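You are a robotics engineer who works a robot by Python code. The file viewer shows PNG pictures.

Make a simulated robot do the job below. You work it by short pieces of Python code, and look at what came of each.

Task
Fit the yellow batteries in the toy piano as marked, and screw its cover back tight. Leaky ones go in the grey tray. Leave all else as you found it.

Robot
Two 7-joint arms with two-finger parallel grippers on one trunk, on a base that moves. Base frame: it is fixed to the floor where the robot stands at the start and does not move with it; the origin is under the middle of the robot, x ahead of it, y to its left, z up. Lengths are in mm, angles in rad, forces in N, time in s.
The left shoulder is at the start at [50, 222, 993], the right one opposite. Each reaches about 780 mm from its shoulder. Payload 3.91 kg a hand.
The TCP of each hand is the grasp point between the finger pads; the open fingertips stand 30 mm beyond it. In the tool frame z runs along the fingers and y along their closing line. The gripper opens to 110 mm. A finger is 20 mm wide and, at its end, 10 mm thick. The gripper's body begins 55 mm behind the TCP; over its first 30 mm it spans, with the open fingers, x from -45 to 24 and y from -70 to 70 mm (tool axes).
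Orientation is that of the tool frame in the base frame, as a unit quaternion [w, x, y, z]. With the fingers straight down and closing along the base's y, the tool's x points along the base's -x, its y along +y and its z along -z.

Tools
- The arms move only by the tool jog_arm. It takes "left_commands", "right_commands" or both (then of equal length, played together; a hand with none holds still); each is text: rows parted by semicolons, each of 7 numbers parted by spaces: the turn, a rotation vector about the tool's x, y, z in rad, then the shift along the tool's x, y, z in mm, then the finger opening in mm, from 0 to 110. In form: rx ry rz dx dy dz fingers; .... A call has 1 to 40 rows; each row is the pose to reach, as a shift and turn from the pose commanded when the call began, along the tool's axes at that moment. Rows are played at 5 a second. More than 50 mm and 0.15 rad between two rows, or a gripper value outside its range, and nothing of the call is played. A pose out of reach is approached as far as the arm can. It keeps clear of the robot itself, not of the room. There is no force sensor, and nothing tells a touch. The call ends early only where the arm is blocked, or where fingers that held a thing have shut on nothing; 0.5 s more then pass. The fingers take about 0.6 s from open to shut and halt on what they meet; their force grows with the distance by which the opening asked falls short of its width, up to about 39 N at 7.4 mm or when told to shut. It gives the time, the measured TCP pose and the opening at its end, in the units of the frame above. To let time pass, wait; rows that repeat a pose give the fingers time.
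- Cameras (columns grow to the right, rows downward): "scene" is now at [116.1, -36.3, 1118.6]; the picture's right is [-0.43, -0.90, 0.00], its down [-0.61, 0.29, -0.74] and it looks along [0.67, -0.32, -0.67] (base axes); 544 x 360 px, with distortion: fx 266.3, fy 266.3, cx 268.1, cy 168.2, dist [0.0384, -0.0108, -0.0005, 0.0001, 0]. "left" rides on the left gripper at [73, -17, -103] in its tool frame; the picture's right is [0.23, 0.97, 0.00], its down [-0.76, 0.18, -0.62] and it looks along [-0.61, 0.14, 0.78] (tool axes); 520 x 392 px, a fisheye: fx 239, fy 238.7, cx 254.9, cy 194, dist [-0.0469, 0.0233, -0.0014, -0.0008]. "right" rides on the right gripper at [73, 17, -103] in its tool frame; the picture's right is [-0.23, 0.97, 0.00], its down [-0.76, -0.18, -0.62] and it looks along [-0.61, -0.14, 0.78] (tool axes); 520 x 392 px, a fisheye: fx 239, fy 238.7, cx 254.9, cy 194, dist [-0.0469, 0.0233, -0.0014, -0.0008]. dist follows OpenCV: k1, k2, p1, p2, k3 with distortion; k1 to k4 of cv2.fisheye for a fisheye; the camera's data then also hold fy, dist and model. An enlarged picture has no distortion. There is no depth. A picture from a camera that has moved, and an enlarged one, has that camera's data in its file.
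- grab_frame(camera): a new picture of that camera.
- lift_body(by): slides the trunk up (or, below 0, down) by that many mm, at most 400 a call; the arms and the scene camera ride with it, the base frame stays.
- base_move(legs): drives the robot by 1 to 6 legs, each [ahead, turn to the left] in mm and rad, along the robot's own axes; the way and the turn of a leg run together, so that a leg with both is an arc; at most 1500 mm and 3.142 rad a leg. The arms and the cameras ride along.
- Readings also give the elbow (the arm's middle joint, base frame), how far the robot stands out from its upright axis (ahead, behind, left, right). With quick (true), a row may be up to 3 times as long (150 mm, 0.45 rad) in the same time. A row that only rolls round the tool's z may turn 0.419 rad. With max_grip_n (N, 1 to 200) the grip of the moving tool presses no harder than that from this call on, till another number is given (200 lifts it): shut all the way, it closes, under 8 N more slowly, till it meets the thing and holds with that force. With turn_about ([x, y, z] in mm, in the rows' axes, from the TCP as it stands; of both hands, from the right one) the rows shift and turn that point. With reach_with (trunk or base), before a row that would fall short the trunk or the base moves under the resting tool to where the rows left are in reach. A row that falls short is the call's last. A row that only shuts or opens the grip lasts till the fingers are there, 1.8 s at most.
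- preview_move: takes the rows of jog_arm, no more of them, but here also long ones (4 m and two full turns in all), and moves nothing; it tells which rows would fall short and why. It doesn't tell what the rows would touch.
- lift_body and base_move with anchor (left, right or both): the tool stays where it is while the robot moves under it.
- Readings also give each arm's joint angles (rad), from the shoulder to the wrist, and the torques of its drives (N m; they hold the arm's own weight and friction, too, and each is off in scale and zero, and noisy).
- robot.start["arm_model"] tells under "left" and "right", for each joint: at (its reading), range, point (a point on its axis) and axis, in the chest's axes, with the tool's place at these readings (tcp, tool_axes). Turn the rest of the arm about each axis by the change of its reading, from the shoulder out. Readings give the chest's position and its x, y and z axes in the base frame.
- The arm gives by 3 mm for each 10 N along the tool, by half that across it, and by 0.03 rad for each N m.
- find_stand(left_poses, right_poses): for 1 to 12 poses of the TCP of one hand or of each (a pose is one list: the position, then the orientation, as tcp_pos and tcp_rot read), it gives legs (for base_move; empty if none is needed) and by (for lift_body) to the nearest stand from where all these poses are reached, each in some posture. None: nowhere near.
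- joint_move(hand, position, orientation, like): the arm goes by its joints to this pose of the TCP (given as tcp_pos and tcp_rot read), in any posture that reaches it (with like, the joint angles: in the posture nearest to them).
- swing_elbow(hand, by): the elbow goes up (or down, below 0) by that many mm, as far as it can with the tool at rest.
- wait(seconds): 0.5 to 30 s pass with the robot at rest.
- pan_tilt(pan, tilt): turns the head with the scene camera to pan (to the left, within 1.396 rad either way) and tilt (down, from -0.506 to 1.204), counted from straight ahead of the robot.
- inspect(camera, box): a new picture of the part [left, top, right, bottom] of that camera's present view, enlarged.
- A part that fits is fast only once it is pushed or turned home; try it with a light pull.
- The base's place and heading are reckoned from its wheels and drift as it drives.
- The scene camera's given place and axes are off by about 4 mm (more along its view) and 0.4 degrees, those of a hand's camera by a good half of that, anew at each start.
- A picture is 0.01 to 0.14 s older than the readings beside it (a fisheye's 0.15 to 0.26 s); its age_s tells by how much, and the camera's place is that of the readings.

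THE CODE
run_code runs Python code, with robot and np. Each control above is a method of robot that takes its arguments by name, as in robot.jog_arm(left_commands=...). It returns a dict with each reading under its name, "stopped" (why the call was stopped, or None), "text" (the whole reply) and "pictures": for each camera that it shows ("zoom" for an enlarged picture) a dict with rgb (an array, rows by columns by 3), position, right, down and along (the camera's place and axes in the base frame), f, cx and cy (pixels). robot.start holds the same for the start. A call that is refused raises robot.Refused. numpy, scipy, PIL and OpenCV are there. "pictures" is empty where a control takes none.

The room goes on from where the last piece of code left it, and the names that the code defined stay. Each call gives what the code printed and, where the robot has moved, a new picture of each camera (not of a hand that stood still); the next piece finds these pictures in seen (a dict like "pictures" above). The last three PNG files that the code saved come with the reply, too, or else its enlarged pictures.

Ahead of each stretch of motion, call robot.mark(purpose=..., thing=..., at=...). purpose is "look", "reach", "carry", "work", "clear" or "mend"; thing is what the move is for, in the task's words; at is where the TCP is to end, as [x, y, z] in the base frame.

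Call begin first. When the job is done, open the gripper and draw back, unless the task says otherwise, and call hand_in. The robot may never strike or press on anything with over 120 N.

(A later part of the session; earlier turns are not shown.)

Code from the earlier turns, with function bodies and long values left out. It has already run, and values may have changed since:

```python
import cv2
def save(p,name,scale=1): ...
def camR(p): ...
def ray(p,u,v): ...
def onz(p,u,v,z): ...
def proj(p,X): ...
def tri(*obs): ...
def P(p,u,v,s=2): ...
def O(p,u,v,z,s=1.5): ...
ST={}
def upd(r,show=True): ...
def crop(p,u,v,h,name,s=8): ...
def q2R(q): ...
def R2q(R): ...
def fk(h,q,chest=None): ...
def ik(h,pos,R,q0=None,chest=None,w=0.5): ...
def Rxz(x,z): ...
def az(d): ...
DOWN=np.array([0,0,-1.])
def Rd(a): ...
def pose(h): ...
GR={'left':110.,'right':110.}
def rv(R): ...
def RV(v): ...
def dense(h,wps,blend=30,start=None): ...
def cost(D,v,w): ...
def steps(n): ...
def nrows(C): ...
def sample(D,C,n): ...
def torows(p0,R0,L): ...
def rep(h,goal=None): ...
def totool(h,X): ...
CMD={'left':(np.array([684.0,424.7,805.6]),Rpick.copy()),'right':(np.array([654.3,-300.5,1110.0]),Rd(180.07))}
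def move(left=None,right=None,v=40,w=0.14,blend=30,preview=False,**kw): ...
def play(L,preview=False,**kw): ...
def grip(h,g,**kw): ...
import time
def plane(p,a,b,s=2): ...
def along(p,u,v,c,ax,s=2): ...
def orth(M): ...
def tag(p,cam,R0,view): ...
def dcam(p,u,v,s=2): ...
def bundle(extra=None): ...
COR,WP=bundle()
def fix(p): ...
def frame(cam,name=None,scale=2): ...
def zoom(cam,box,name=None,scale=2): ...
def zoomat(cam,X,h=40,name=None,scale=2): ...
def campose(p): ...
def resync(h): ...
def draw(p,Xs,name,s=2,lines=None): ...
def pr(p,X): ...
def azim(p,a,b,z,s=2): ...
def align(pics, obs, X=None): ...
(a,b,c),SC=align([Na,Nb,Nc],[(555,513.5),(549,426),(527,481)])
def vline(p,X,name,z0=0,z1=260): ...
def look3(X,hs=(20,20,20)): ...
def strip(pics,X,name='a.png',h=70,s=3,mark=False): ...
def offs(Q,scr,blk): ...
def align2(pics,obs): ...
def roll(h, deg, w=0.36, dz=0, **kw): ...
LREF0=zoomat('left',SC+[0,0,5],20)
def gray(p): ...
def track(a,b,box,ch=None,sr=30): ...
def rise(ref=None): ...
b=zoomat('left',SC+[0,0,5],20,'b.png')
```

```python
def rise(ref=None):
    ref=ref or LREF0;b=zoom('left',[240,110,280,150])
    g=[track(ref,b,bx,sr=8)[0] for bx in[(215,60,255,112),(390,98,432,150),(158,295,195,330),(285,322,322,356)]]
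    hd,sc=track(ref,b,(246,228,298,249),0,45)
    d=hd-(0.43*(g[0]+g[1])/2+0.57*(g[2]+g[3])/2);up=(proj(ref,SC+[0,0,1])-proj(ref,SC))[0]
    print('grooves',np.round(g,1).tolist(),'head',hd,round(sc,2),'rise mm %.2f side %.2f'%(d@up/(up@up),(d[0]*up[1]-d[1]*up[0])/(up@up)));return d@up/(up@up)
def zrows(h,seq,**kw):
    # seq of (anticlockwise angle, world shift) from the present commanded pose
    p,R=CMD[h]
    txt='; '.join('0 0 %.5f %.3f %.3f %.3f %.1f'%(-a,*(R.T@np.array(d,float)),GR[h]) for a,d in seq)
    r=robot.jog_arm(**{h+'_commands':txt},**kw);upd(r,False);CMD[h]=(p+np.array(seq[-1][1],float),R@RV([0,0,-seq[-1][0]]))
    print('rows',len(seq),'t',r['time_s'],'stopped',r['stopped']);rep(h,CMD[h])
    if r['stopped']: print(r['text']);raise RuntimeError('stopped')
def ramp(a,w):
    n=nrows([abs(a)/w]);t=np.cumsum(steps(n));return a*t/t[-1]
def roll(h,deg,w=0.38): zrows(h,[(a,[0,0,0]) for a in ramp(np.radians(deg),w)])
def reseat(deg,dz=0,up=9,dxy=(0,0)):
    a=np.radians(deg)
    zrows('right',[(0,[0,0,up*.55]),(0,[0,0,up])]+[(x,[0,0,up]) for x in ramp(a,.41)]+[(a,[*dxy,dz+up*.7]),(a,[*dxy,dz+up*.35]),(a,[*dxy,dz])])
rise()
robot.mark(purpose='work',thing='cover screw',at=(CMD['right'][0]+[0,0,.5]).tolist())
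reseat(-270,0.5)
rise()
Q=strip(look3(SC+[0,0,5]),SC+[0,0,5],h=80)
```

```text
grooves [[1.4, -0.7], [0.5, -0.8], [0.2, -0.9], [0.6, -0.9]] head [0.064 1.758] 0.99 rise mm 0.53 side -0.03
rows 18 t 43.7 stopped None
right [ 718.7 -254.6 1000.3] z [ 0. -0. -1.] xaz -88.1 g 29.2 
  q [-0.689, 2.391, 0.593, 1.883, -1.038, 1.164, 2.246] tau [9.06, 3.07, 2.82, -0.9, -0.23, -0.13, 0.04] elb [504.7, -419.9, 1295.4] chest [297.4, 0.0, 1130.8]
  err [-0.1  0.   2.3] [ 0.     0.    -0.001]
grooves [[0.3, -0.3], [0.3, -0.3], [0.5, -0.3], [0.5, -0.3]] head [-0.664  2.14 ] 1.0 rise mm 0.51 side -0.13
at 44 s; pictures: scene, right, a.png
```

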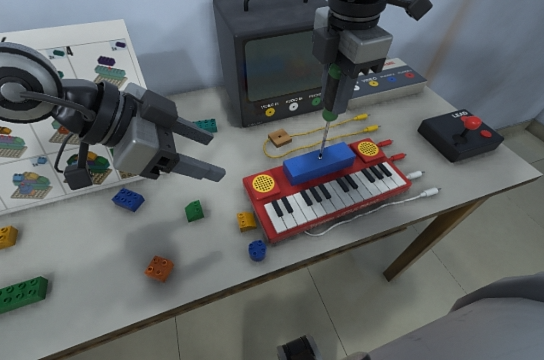

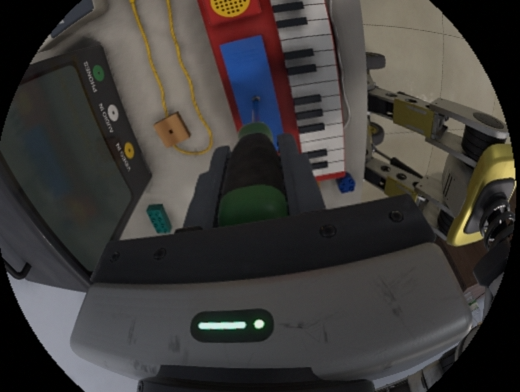

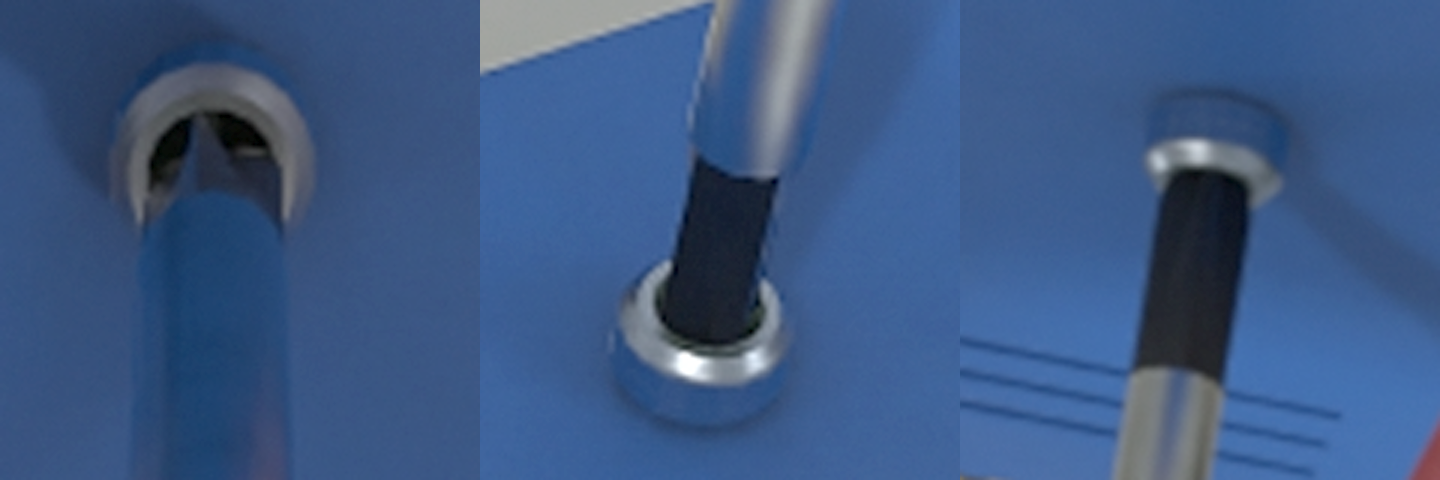

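```python
def rise(ref=None):
    ref=ref or LREF0;b=zoom('left',[240,110,280,150])
    g=[track(ref,b,bx,sr=8)[0] for bx in[(215,60,255,112),(390,98,432,150),(158,295,195,330),(285,322,322,356)]]
    hd,sc=track(ref,b,(246,228,298,249),0,45);bk,s2=track(ref,b,(241,298,282,322),None,60)
    d=hd-(0.43*(g[0]+g[1])/2+0.57*(g[2]+g[3])/2);up=(proj(ref,SC+[0,0,1])-proj(ref,SC))[0]
    print('grooves',np.round(g,1).tolist(),round(sc,2),round(s2,2),'RISE mm %.2f side %.2f  unseated %.2f'%(d@up/(up@up),(d[0]*up[1]-d[1]*up[0])/(up@up),(bk-hd)@up/(up@up)));return d@up/(up@up),(bk-hd)@up/(up@up)
rise()
roll('right',270)
rise()
Q=strip(look3(SC+[0,0,5]),SC+[0,0,5],h=80)
```

```text
grooves [[0.3, -0.3], [0.2, -0.3], [0.5, -0.3], [0.5, -0.3]] 1.0 0.98 RISE mm 0.51 side -0.13  unseated 0.68
rows 14 t 46.9 stopped None
right [ 718.4 -254.5 1002.9] z [ 0.002  0.004 -1.   ] xaz -178.4 g 29.2 
  q [-0.897, 2.236, 0.909, 1.885, -1.216, 1.36, -2.363] tau [7.93, 2.83, 3.83, -0.87, -0.09, -0.07, -0.02] elb [507.5, -445.5, 1246.8] chest [296.7, -0.2, 1130.9]
  err [-0.4  0.1  4.9] [ 0.004 -0.002 -0.007]
grooves [[2.8, -1.3], [2.2, -1.3], [2.1, -1.2], [1.4, -1.4]] 1.0 0.98 RISE mm 1.11 side -0.05  unseated -0.06
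at 47 s; pictures: scene, right, a.png
```

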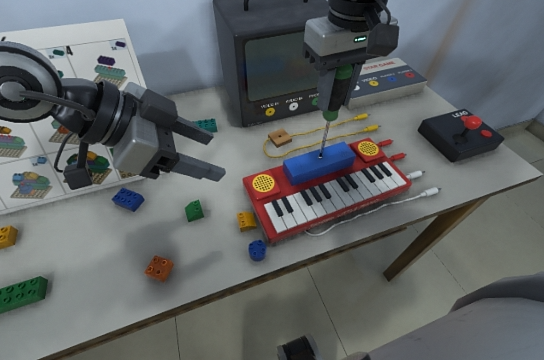

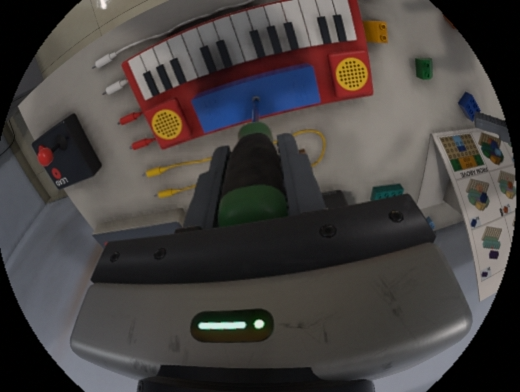

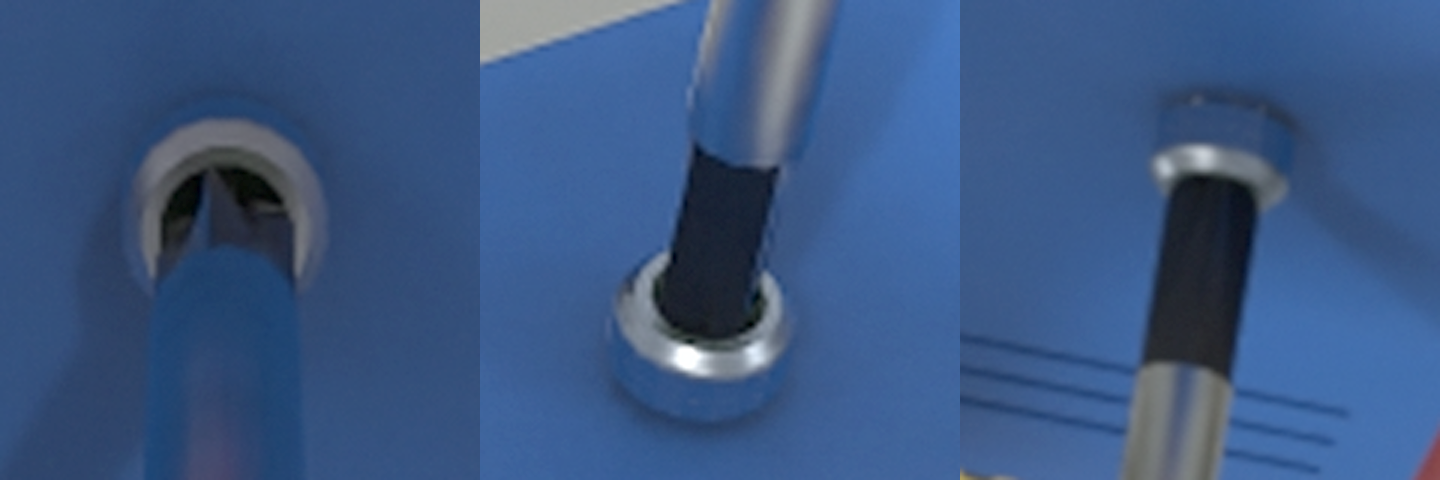

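```python
def stroke():
    reseat(-270,0.55);h,u=rise()
    if u>1.3: print('not seated');return None
    roll('right',270);return rise()[0]
stroke()
Q=strip(look3(SC+[0,0,5]),SC+[0,0,5],h=80)
```

```text
rows 18 t 50.6 stopped None
right [ 718.7 -254.7 1002.9] z [ 0.001 -0.001 -1.   ] xaz -87.9 g 29.2 
  q [-0.686, 2.391, 0.593, 1.883, -1.037, 1.164, 2.244] tau [8.32, 3.99, 3.82, -1.17, -0.16, -0.25, 0.04] elb [505.8, -414.5, 1295.0] chest [296.7, -0.4, 1131.4]
  err [-0.1  -0.1   4.35] [-0.001 -0.001  0.002]
grooves [[-0.1, -0.3], [-0.3, -0.4], [-0.2, -0.3], [-0.1, -0.3]] 0.99 0.98 RISE mm 1.13 side -0.09  unseated 1.14
rows 14 t 53.9 stopped None
right [ 719.5 -254.3 1002.9] z [ 0.002 -0.002 -1.   ] xaz -178.5 g 29.2 
  q [-0.895, 2.243, 0.908, 1.88, -1.213, 1.361, -2.363] tau [7.27, 3.69, 3.32, -0.31, -0.1, -0.24, -0.06] elb [513.8, -443.9, 1247.2] chest [296.6, -0.2, 1131.2]
  err [0.7  0.3  4.35] [-0.002 -0.002 -0.009]
grooves [[2.2, -0.7], [1.4, -0.8], [1.0, -1.0], [1.1, -1.0]] 0.99 0.98 RISE mm 1.72 side 0.00  unseated -0.06
at 54 s; pictures: scene, a.png
```

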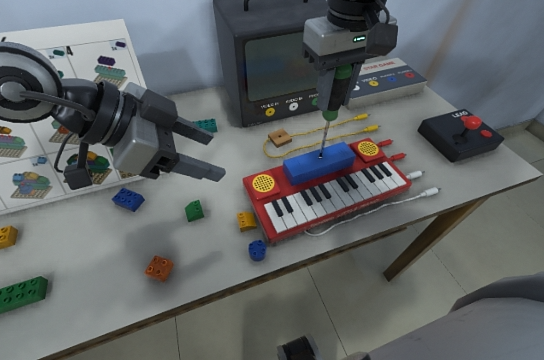

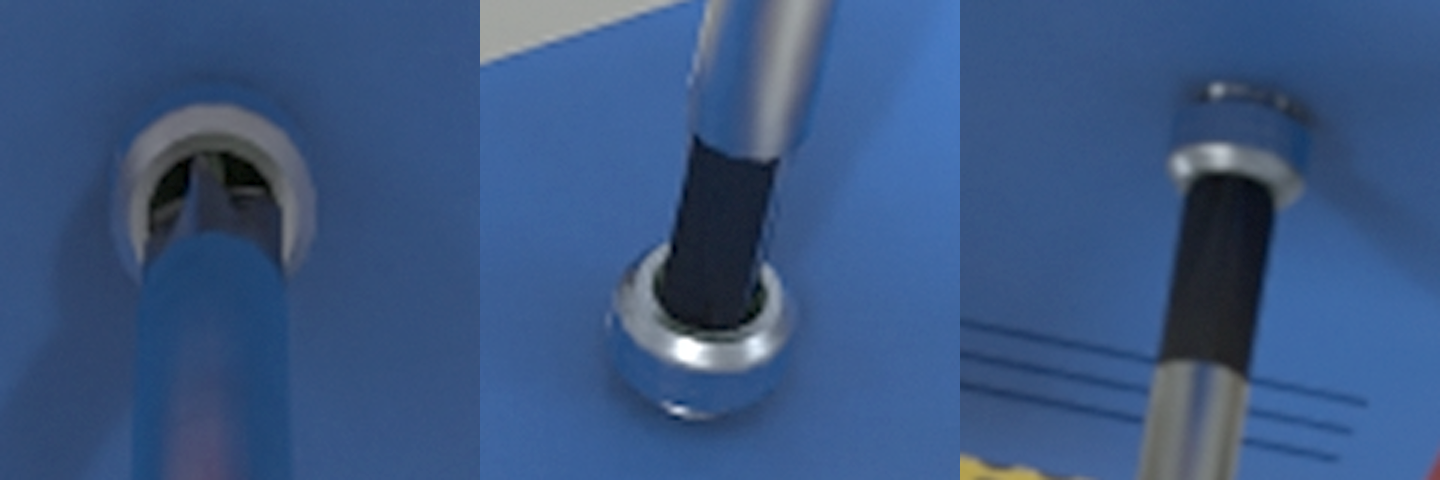

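```python
def stroke(dxy=(0,0)):
    reseat(-270,0.7,dxy=dxy);h,u=rise()
    strip(look3(SC+[0,0,5]),SC+[0,0,5],'b.png',h=80)
    if u>1.6: print('not seated');return None
    roll('right',270);return rise()[0]
stroke()
Q=strip(look3(SC+[0,0,5]),SC+[0,0,5],h=80)
```

```text
rows 18 t 57.8 stopped None
right [ 718.4 -255.4 1002.2] z [ 0.001  0.001 -1.   ] xaz -87.9 g 29.2 
  q [-0.686, 2.391, 0.595, 1.881, -1.037, 1.166, 2.243] tau [8.94, 3.99, 3.69, -1.18, -0.01, -0.19, 0.02] elb [503.8, -418.1, 1300.6] chest [296.7, -0.3, 1131.4]
  err [-0.4  -0.8   2.95] [ 0.001 -0.001  0.002]
grooves [[-0.1, -0.2], [-0.2, -0.2], [-0.1, -0.2], [0.0, -0.1]] 0.99 0.99 RISE mm 1.72 side -0.10  unseated 0.32
rows 14 t 61.0 stopped None
right [ 719.1 -254.4 1003.7] z [ 0.002  0.    -1.   ] xaz -178.4 g 29.2 
  q [-0.895, 2.239, 0.911, 1.885, -1.216, 1.361, -2.361] tau [8.11, 3.95, 3.77, -0.52, -0.1, -0.21, -0.06] elb [510.0, -445.3, 1247.6] chest [297.1, -0.6, 1132.2]
  err [0.3  0.2  4.45] [ 0.    -0.002 -0.007]
grooves [[2.8, -0.3], [2.4, -0.4], [1.5, -0.6], [1.4, -0.7]] 0.99 0.98 RISE mm 2.30 side -0.06  unseated -0.07
at 61 s; pictures: scene, b.png, a.png
```

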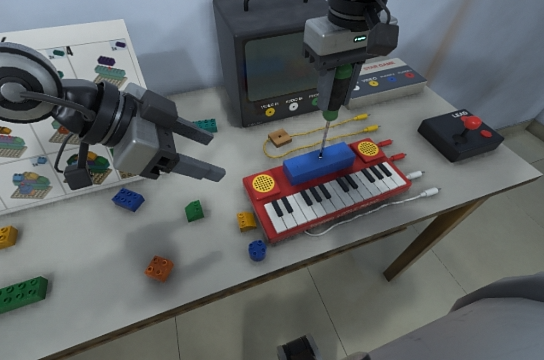

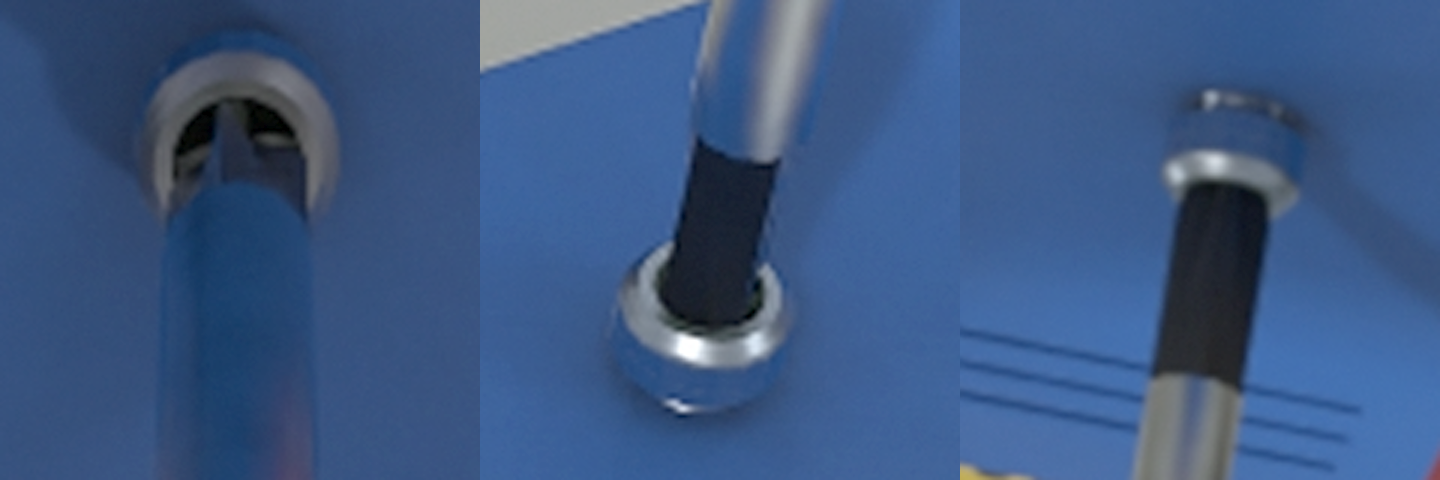

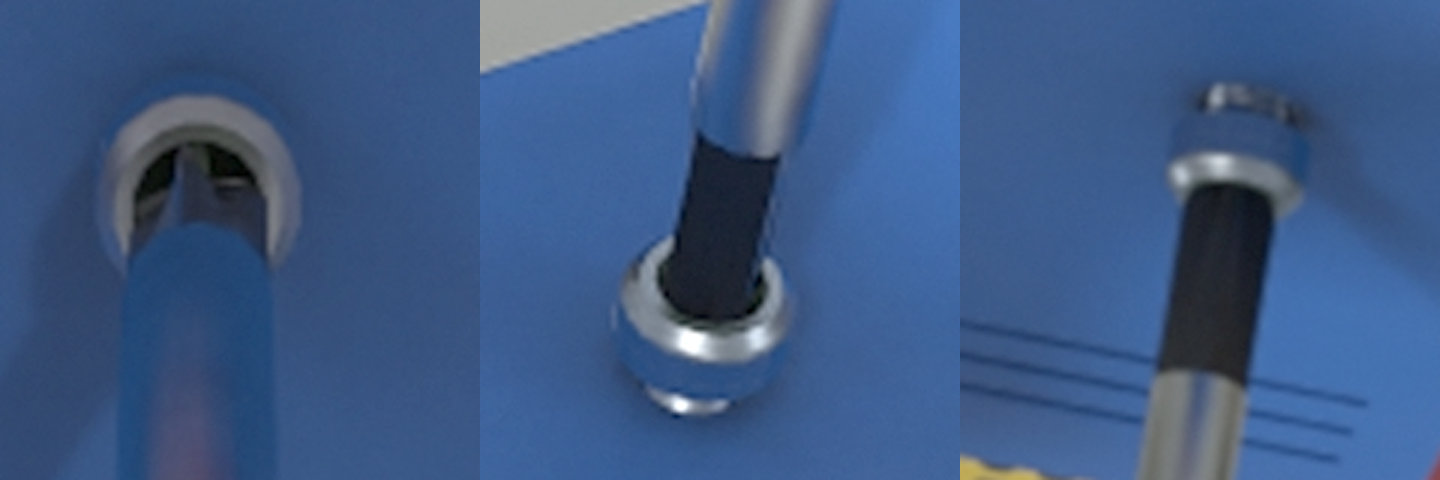

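```python
def lift(up=9): zrows('right',[(0,[0,0,up*.55]),(0,[0,0,up])])
def back(deg,dn,dxy=(0,0)):
    a=np.radians(deg)
    zrows('right',[(x,[0,0,0]) for x in ramp(a,.41)]+[(a,[*dxy,-dn*.3]),(a,[*dxy,-dn*.65]),(a,[*dxy,-dn])])
def stroke(hprev,dxy=(0,0)):
    lift();h,u=rise()
    if abs(h-hprev)>0.25: print('screw moved on unloading');return h
    back(-270,8.4,dxy);h,u=rise()
    strip(look3(SC+[0,0,5]),SC+[0,0,5],'b.png',h=80)
    if u>1.6: print('not seated');return None
    roll('right',270);return rise()[0]
hh=stroke(2.30)
Q=strip(look3(SC+[0,0,5]),SC+[0,0,5],h=80)
```

```text
rows 2 t 61.9 stopped None
right [ 719.  -255.  1008.1] z [ 0.002  0.    -1.   ] xaz -178.1 g 29.2 
  q [-0.885, 2.238, 0.913, 1.88, -1.208, 1.372, -2.37] tau [12.79, 3.74, 6.1, -1.08, 0.09, 0.06, 0.05] elb [508.8, -447.9, 1246.6] chest [298.0, -0.2, 1131.4]
  err [ 0.2  -0.4  -0.15] [ 0.    -0.002 -0.001]
grooves [[1.2, -1.1], [0.8, -1.0], [0.4, -0.9], [0.7, -0.8]] 0.96 0.96 RISE mm 2.34 side -0.01  unseated 3.98
rows 16 t 65.4 stopped None
right [ 718.7 -255.  1003.4] z [ 0.001  0.001 -1.   ] xaz -87.9 g 29.2 
  q [-0.688, 2.391, 0.599, 1.88, -1.035, 1.173, 2.243] tau [9.11, 4.0, 3.73, -1.41, -0.07, -0.07, -0.01] elb [505.0, -418.1, 1296.0] chest [298.0, -0.7, 1131.6]
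  err [-0.1  -0.4   3.55] [ 0.001 -0.001  0.002]
grooves [[0.2, -0.3], [0.0, -0.3], [0.2, -0.3], [0.3, -0.3]] 1.0 0.98 RISE mm 2.30 side -0.11  unseated 0.01
rows 14 t 68.6 stopped None
right [ 719.4 -254.8 1004.7] z [ 0.002 -0.004 -1.   ] xaz -178.3 g 29.2 
  q [-0.897, 2.243, 0.913, 1.883, -1.216, 1.365, -2.36] tau [7.88, 3.52, 3.62, -1.0, -0.08, -0.01, -0.07] elb [510.1, -447.0, 1243.3] chest [297.0, 0.9, 1132.1]
  err [ 0.6  -0.2   4.85] [-0.004 -0.002 -0.005]
grooves [[2.3, -1.3], [1.2, -1.6], [1.4, -1.2], [0.6, -1.6]] 0.99 0.97 RISE mm 2.89 side -0.00  unseated -0.05
at 69 s; pictures: scene, b.png, a.png
```

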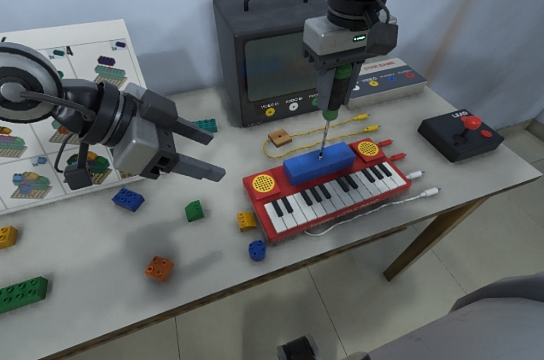

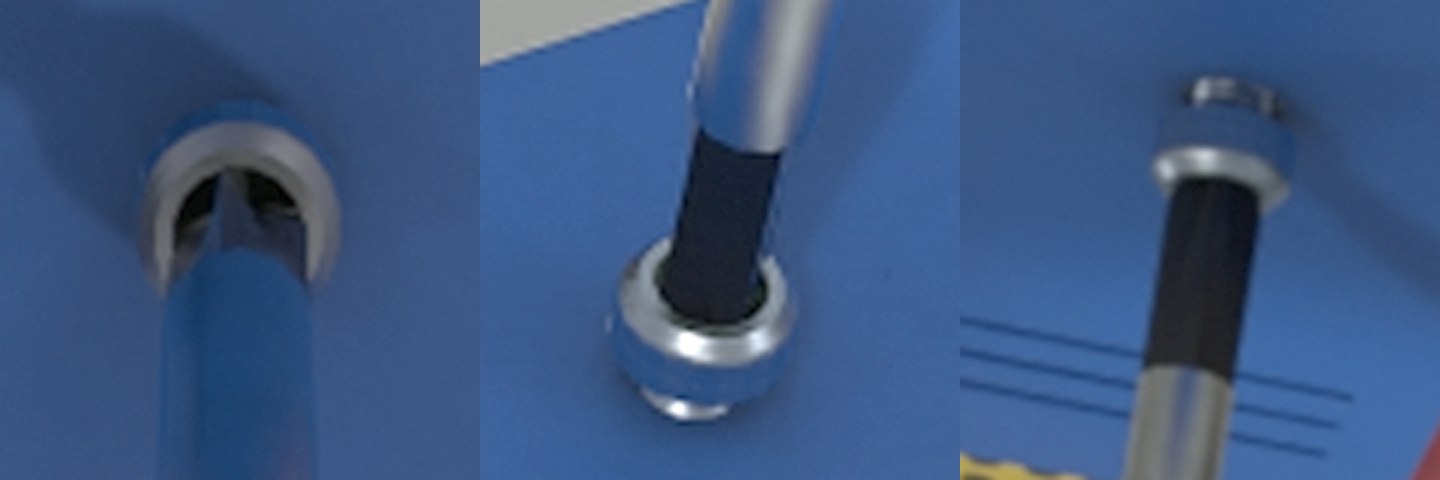

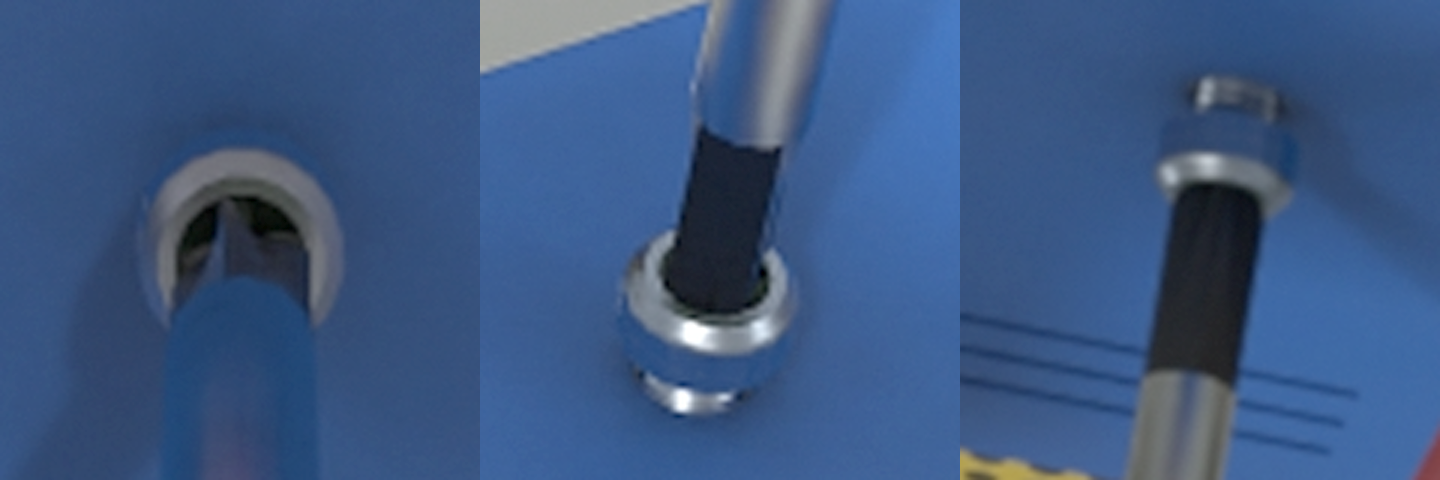

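```python
VERB=False
_rep=rep
def rep(h,goal=None):
    if VERB: return _rep(h,goal)
    p,R=pose(h);print('  ',h,p,'xaz %.1f'%np.degrees(np.arctan2(R[1,0],R[0,0])),'g',ST[h+'_grip_width'],'tau',ST[h+'_joint torques'],'err',None if goal is None else p-goal[0])
for i in range(3):
    h2=stroke(hh)
    if h2 is None or not(0.48<h2-hh<0.72): print('changed',hh,h2);hh=h2 or hh;break
    hh=h2
Q=strip(look3(SC+[0,0,5]),SC+[0,0,5],h=80)
```

```text
rows 2 t 69.3 stopped None
   right [ 719.2 -254.7 1008.8] xaz -177.7 g 29.2 tau [12.08, 3.85, 6.08, -1.44, 0.05, 0.04, -0.02] err [ 0.4  -0.1  -0.05]
grooves [[-0.8, 1.7], [-1.0, 1.9], [-1.0, 1.4], [-1.3, 1.4]] 0.99 0.97 RISE mm 2.93 side -0.08  unseated 1.21
rows 16 t 73.0 stopped None
   right [ 719.3 -254.3 1003.6] xaz -87.9 g 29.2 tau [8.29, 4.02, 3.86, -1.13, 0.17, -0.04, -0.03] err [0.5  0.3  3.15]
grooves [[1.4, -2.3], [1.6, -2.2], [0.9, -1.9], [0.9, -1.9]] 0.99 0.98 RISE mm 2.91 side -0.06  unseated -0.02
rows 14 t 76.1 stopped None
   right [ 718.2 -254.5 1002.9] xaz -178.1 g 29.2 tau [9.05, 2.88, 4.03, -0.67, -0.12, -0.07, -0.05] err [-0.6   0.1   2.45]
grooves [[1.4, -1.2], [0.8, -1.3], [0.4, -1.2], [0.7, -1.2]] 1.0 0.97 RISE mm 3.07 side 0.29  unseated -0.06
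changed 2.8930485072244854 3.0686123366429046
at 76 s; pictures: scene, b.png, a.png
```

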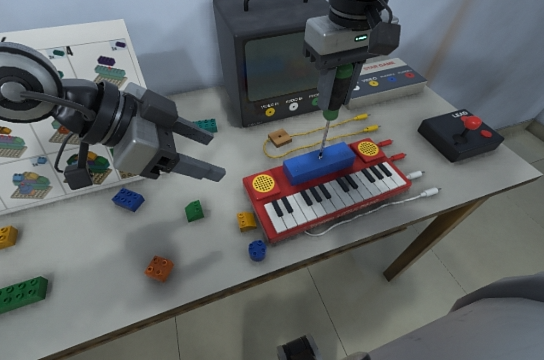

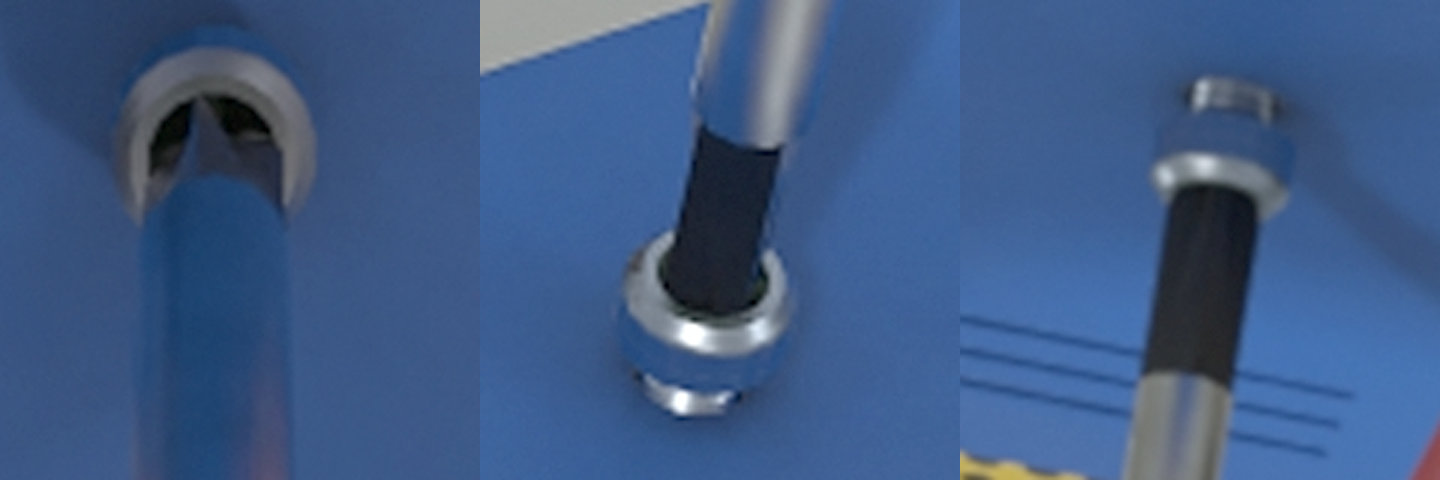

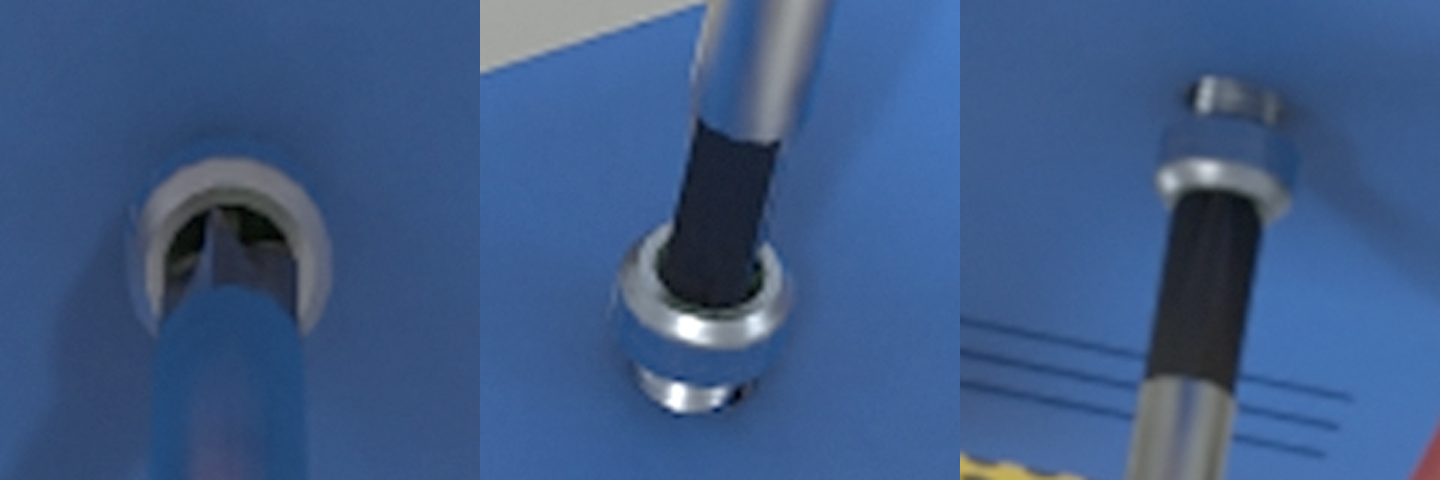

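```python
robot.mark(purpose='clear',thing='cover screw',at=(CMD['right'][0]+[0,0,12]).tolist())
zrows('right',[(0,[0,0,4]),(0,[0,0,8]),(0,[0,0,12])])
time.sleep(1)
rise()
Q=strip(look3(SC+[0,0,8]),SC+[0,0,8],h=80)
```

```text
rows 3 t 77.2 stopped None
   right [ 719.7 -254.5 1012.2] xaz -178.1 g 29.2 tau [12.38, 3.11, 6.16, -1.13, 0.11, 0.04, 0.0] err [ 0.9   0.1  -0.25]
grooves [[-0.1, -2.6], [0.5, -2.4], [-0.5, -1.9], [-0.1, -1.9]] 0.93 0.81 RISE mm 3.27 side 0.15  unseated -11.58
at 77 s; pictures: scene, right, a.png
```

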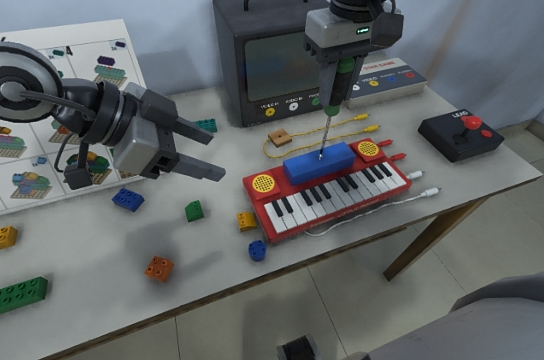

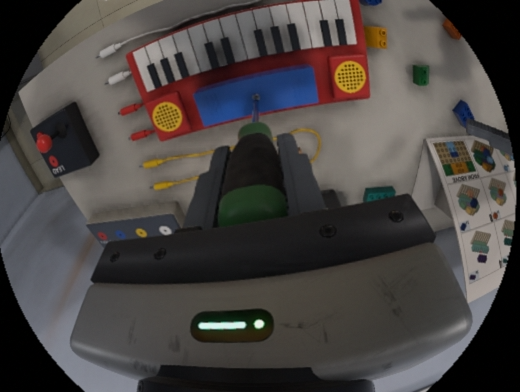

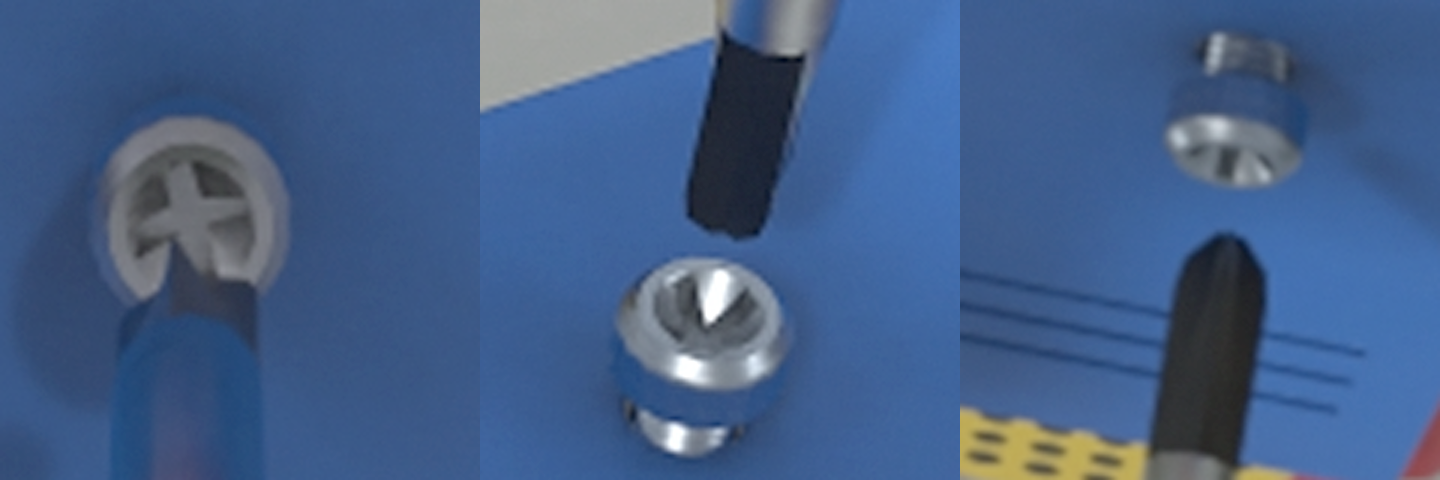

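```python
VERB=True
UNSCREW_END=CMD['right']
print(robot.find_stand(left_poses=[[720,-253,845]+R2q(Rd(-88)),[720,-290,845]+R2q(Rd(-88))])['text'])
g=CMD['right'][0]+[-25,0,65]
robot.mark(purpose='clear',thing='cover screw',at=g.tolist())
move(right=[(g,None)],v=30)
def chestT(): return np.array(ST['chest position'],float),orth(np.array(ST['chest axes']).T)
def baseT():
    x,y,hd=ST['robot x, y, heading'];return np.array([x,y,0.]),RV([0,0,hd])
def drive(legs,**kw):
    p0,R0=baseT();r=upd(robot.base_move(legs=legs,**kw));p1,R1=baseT();dR=R1@R0.T
    for h in CMD:
        CMD[h]=(p1+dR@(CMD[h][0]-p0),dR@CMD[h][1]);a=pose(h);b=campose(frame(h));print(h,'meas-cmd',a[0]-CMD[h][0],b[0]-CMD[h][0],rv(a[1]@CMD[h][1].T))
    if r['stopped']: print(r['text']);raise RuntimeError('stopped')
robot.mark(purpose='reach',thing='cover',at=[720,-253,850])
drive([[0,-1.5708]])
```

```text
legs: [[0.0, -1.107], [167.7, 0.0], [0.0, 1.107]]
by: -100.0
rows 4 t 78.4 stopped None
right [ 694.8 -254.3 1077.4] z [-0.004 -0.002 -1.   ] xaz -177.9 g 29.2 
  q [-0.742, 2.21, 0.99, 1.897, -1.094, 1.553, -2.358] tau [11.65, 4.07, 5.74, -1.83, 0.08, 0.06, -0.06] elb [484.9, -452.3, 1268.3] chest [297.5, 0.5, 1132.2]
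  err [ 1.    0.3  -0.05] [-0.002  0.004  0.001]
t 82.6 stopped: None
left [282.2, -394.9, 973.8] [0.003, 0.925, 0.01, -0.381] g 66.0 q [1.676, 0.62, -1.772, 1.948, -1.248, 0.668, 2.723] tau [11.82, 0.31, 6.73, 0.33, 0.21, -0.66, -0.16] elb [686.9, -291.6, 1155.0]
right [54.3, -403.8, 1078.4] [-0.003, 0.686, 0.727, 0.001] g 29.2 q [-0.74, 2.21, 0.988, 1.897, -1.094, 1.552, -2.36] tau [10.68, 4.52, 5.75, -1.46, 0.01, -0.04, 0.04] elb [-147.3, -199.4, 1265.2]
base [299.0, -0.1, -1.549] chest [297.5, 0.4, 1132.2] out [449.0, 293.0, 442.0, 524.0]
left meas-cmd [-0.125 -4.393 -1.2  ] [ 0.729 -4.035  0.422] [ 0.002 -0.004  0.001]
right meas-cmd [ 1.455 -4.949  0.95 ] [ 0.715 -3.349  1.261] [0.006 0.003 0.003]
at 83 s; pictures: scene, right, left
```

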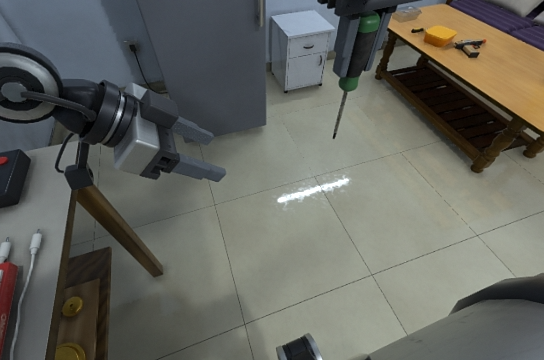

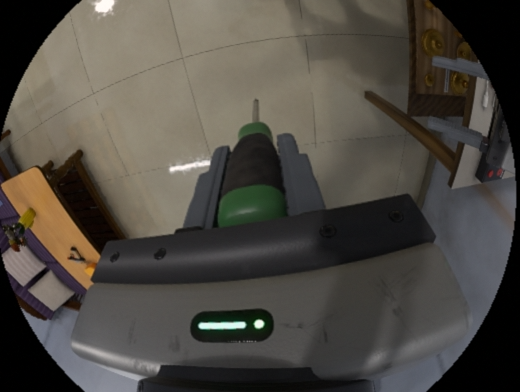

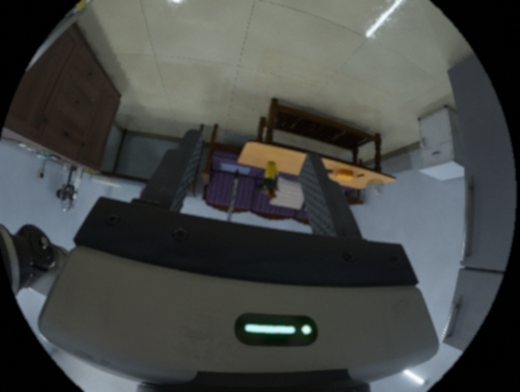

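```python
def drive(legs,**kw):
    p0,R0=chestT();r=upd(robot.base_move(legs=legs,**kw));p1,R1=chestT();dR=R1@R0.T
    for h in CMD:
        c=(p1+dR@(CMD[h][0]-p0),dR@CMD[h][1]);a=pose(h);b=campose(frame(h));print(h,'meas-cmd',a[0]-c[0],b[0]-c[0],rv(a[1]@c[1].T))
        CMD[h]=((a[0]+b[0]+c[0])/3,orth(a[1]+b[1]+2*c[1]))
    if r['stopped']: print(r['text']);raise RuntimeError('stopped')
resync('left');resync('right')
upd(robot.pan_tilt(pan=1.25,tilt=0.9),False)
Oa=zoomat('scene',SC,70,'a.png')
draw(Oa,[WP[k] for k in('c1','c2','c3','c4')],'a.png')
r=move(left=[([720,-253,915],Rd(-88),66)],preview=True)
print(ik('left',np.array([720,-253,845]),Rd(-88),[1.5,1.5,-1.7,2,-1.6,1.3,0]))
```

```text
14 rows; every row is in reach
(array([ 1.413,  1.762, -1.807,  2.187, -1.78 ,  1.236,  0.467]), np.float64(0.0010918017879407499), array([ 815.571,    1.086, 1133.457]))
at 85 s; pictures: scene, a.png
```

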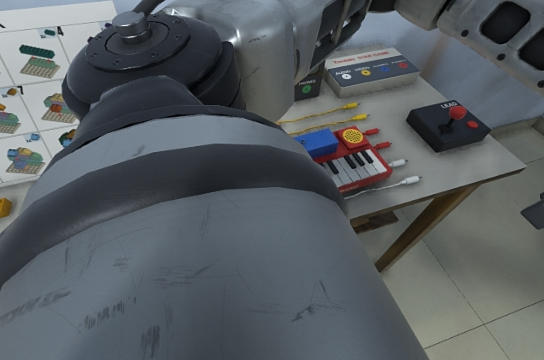

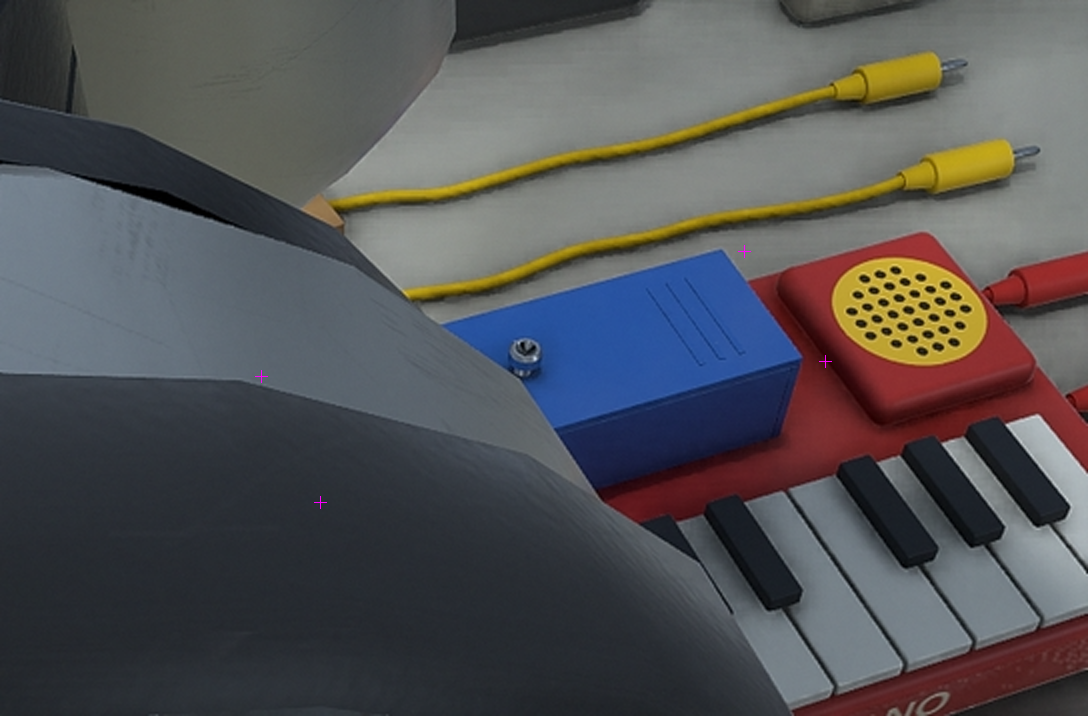

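```python
print(O(Oa,722,250,841,2)-WP['c2'],O(Oa,803,360,841,2)-WP['c1'])
robot.mark(purpose='reach',thing='cover',at=[724,-248,850])
move(left=[([724,-248,915],Rd(-87.5),66)])
Pa=zoom('left',[160,0,360,200],'a.png');Pb=zoomat('scene',[724,-248,850],70,'b.png')
```

```text
[2.027 5.925 0.275] [ 2.204  5.304 -0.037]
rows 14 t 87.9 stopped None
left [ 725.  -246.4  914.7] z [ 0.001  0.004 -1.   ] xaz -87.4 g 66.0 
  q [1.709, 1.862, -1.789, 2.253, -1.656, 1.532, 0.417] tau [3.41, -1.91, 5.61, 0.93, 0.12, -0.01, -0.25] elb [810.6, 27.2, 1119.8] chest [297.6, -1.3, 1133.4]
  err [ 1.   1.6 -0.3] [ 0.004 -0.001  0.002]
at 88 s; pictures: scene, left, a.png, b.png
```

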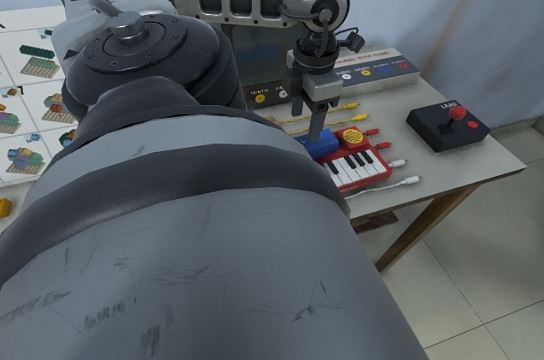

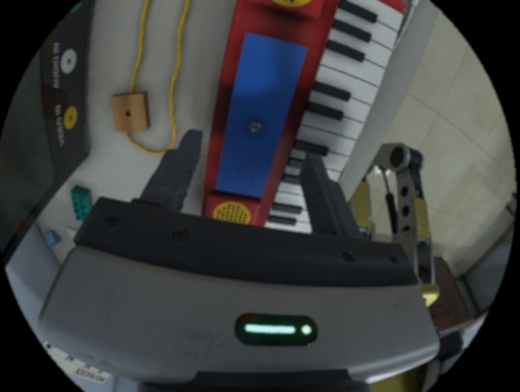

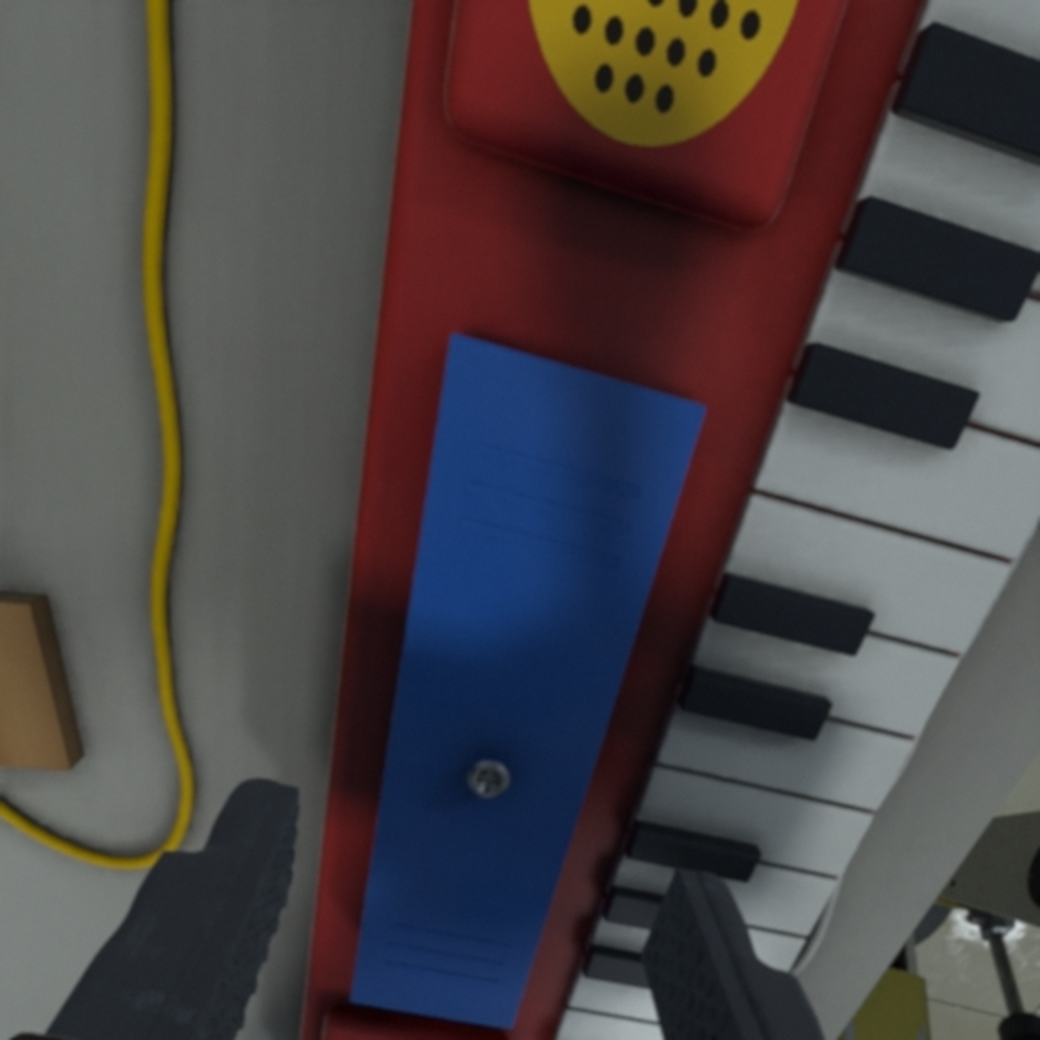

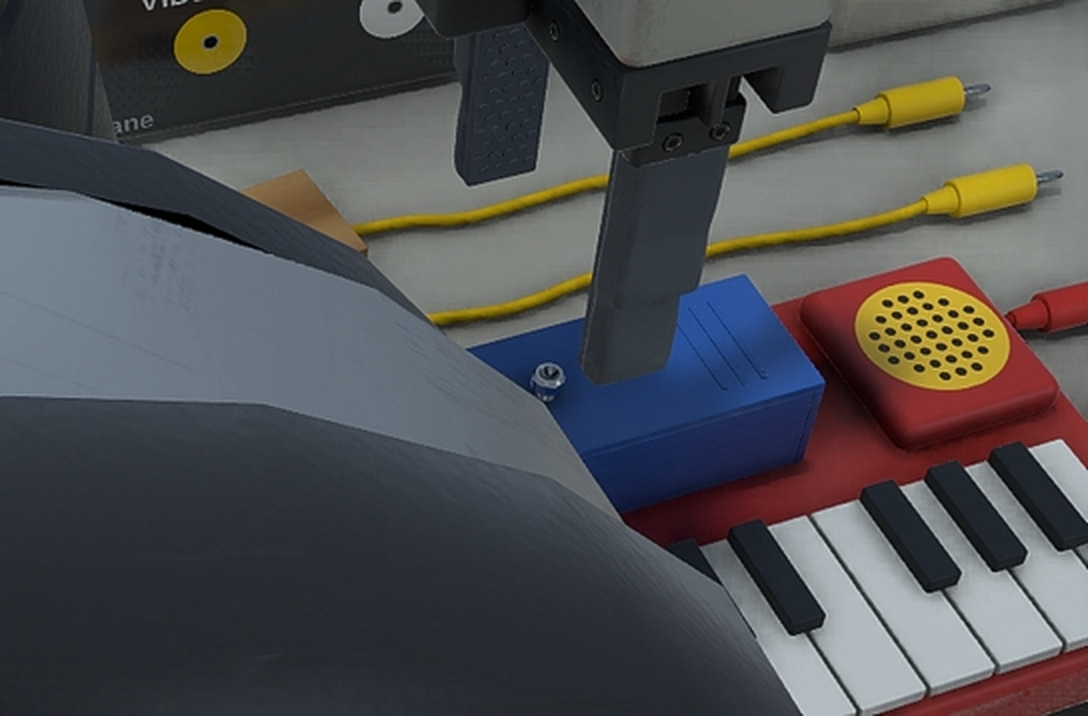

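```python
cs=[(452,333),(707,408),(519,1028),(350,1001)]
print(tri(P(Pa,452,333),P(Pb,744,275)),tri(P(Pa,707,408),P(Pb,825,385)),tri(P(Pa,488,781),P(Pb,548,372)))
for zz in(840,842):
    C=np.array([O(Pa,*c,zz,2) for c in cs]);d=(C[0]+C[1]-C[2]-C[3])/2
    print(zz,C.mean(0),np.linalg.norm(d),np.degrees(np.arctan2(d[1],d[0])),np.linalg.norm(C[0]-C[1]),np.linalg.norm(C[2]-C[3]))
print('keys back edge',O(Pa,655,765,817,2),tri(P(Pa,751,490),P(Pb,811,516)),'black',tri(P(Pa,724,574),P(Pb,760,521)))
print(campose(Pa),CMD['left'])
print('cover bottom',along(Pb,804,461,tri(P(Pa,707,408),P(Pb,825,385))[0],DOWN))
```

```text
(array([ 749.36 , -319.191,  839.642]), [0.54, 0.54]) (array([ 703.8  , -321.601,  839.464]), [0.3, 0.3]) (array([ 723.436, -248.414,  846.819]), [0.65, 0.65])
840 [ 722.181 -249.073  840.   ] 143.58441034611687 -86.63205418162038 45.3356003314259 47.28302384173909
842 [ 722.42  -249.852  842.   ] 141.98353810358145 -86.63205418162036 44.83013804624945 46.75584905842575
keys back edge [ 680.166 -252.14   817.   ] (array([ 682.363, -312.222,  812.182]), [0.36, 0.36]) black (array([ 682.063, -296.267,  815.896]), [0.14, 0.14])
(array([ 724.46 , -246.8  ,  915.303]), array([[ 0.045, -0.999, -0.   ],
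       [-0.999, -0.045,  0.004],
       [-0.004, -0.   , -1.   ]])) (array([ 724., -248.,  915.]), array([[ 0.044, -0.999, -0.   ],
       [-0.999, -0.044,  0.   ],
       [-0.   ,  0.   , -1.   ]]))
cover bottom (np.float64(30.635979508834588), np.float64(0.16140810240965517))
at 88 s; pictures: none, as the robot has not moved
```

```python
PC=np.array([721.8,-250.2,848]);RC=Rd(-86.8)
robot.mark(purpose='reach',thing='cover',at=PC.tolist())
move(left=[(PC+[0,0,30],RC,60),(PC,RC,60)],v=25)
Qa0=zoom('left',[130,0,390,230])
grip('left',0)
Qa=zoom('left',[130,0,390,230],'a.png');Qfull=frame('left');Qscr=zoom('left',[225,130,285,190])
Qs=zoomat('scene',[724,-260,830],50)
robot.mark(purpose='carry',thing='cover',at=(PC+[0,0,12]).tolist())
move(left=[(PC+[0,0,12],RC)],v=6)
Qb=zoom('left',[130,0,390,230],'b.png');Qc=zoomat('scene',[724,-260,830],50,'c.png')
```

```text
rows 4 t 89.1 stopped None
left [ 723.1 -248.9  847.8] z [ 0.    -0.003 -1.   ] xaz -86.9 g 60.4 
  q [1.58, 1.798, -1.946, 2.201, -1.796, 1.274, 0.464] tau [3.72, 0.16, 5.17, 1.47, -0.1, -0.1, -0.19] elb [816.1, 12.4, 1126.4] chest [297.5, -1.3, 1133.4]
  err [ 1.3  1.3 -0.2] [-0.003 -0.    -0.002]
rows 1 t 90.0 stopped None
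left [ 723.2 -248.8  847.7] z [ 0.    -0.003 -1.   ] xaz -86.9 g 45.5 
  q [1.58, 1.798, -1.946, 2.201, -1.796, 1.272, 0.464] tau [4.08, -0.32, 5.48, 1.37, 0.05, -0.03, -0.12] elb [816.1, 12.4, 1126.4] chest [297.5, -1.2, 1133.4]
  err [ 1.4  1.4 -0.3] [-0.003 -0.    -0.002]
rows 2 t 90.8 stopped None
left [ 722.9 -250.7  860.1] z [ 0.    -0.003 -1.   ] xaz -86.9 g 45.5 
  q [1.59, 1.81, -1.909, 2.213, -1.772, 1.314, 0.457] tau [4.48, 0.13, 5.66, 2.02, 0.22, -0.06, -0.14] elb [812.5, 15.0, 1124.8] chest [297.6, -1.2, 1133.4]
  err [ 1.1 -0.5  0.1] [-0.003 -0.    -0.002]
at 91 s; pictures: scene, left, a.png, b.png, c.png
```

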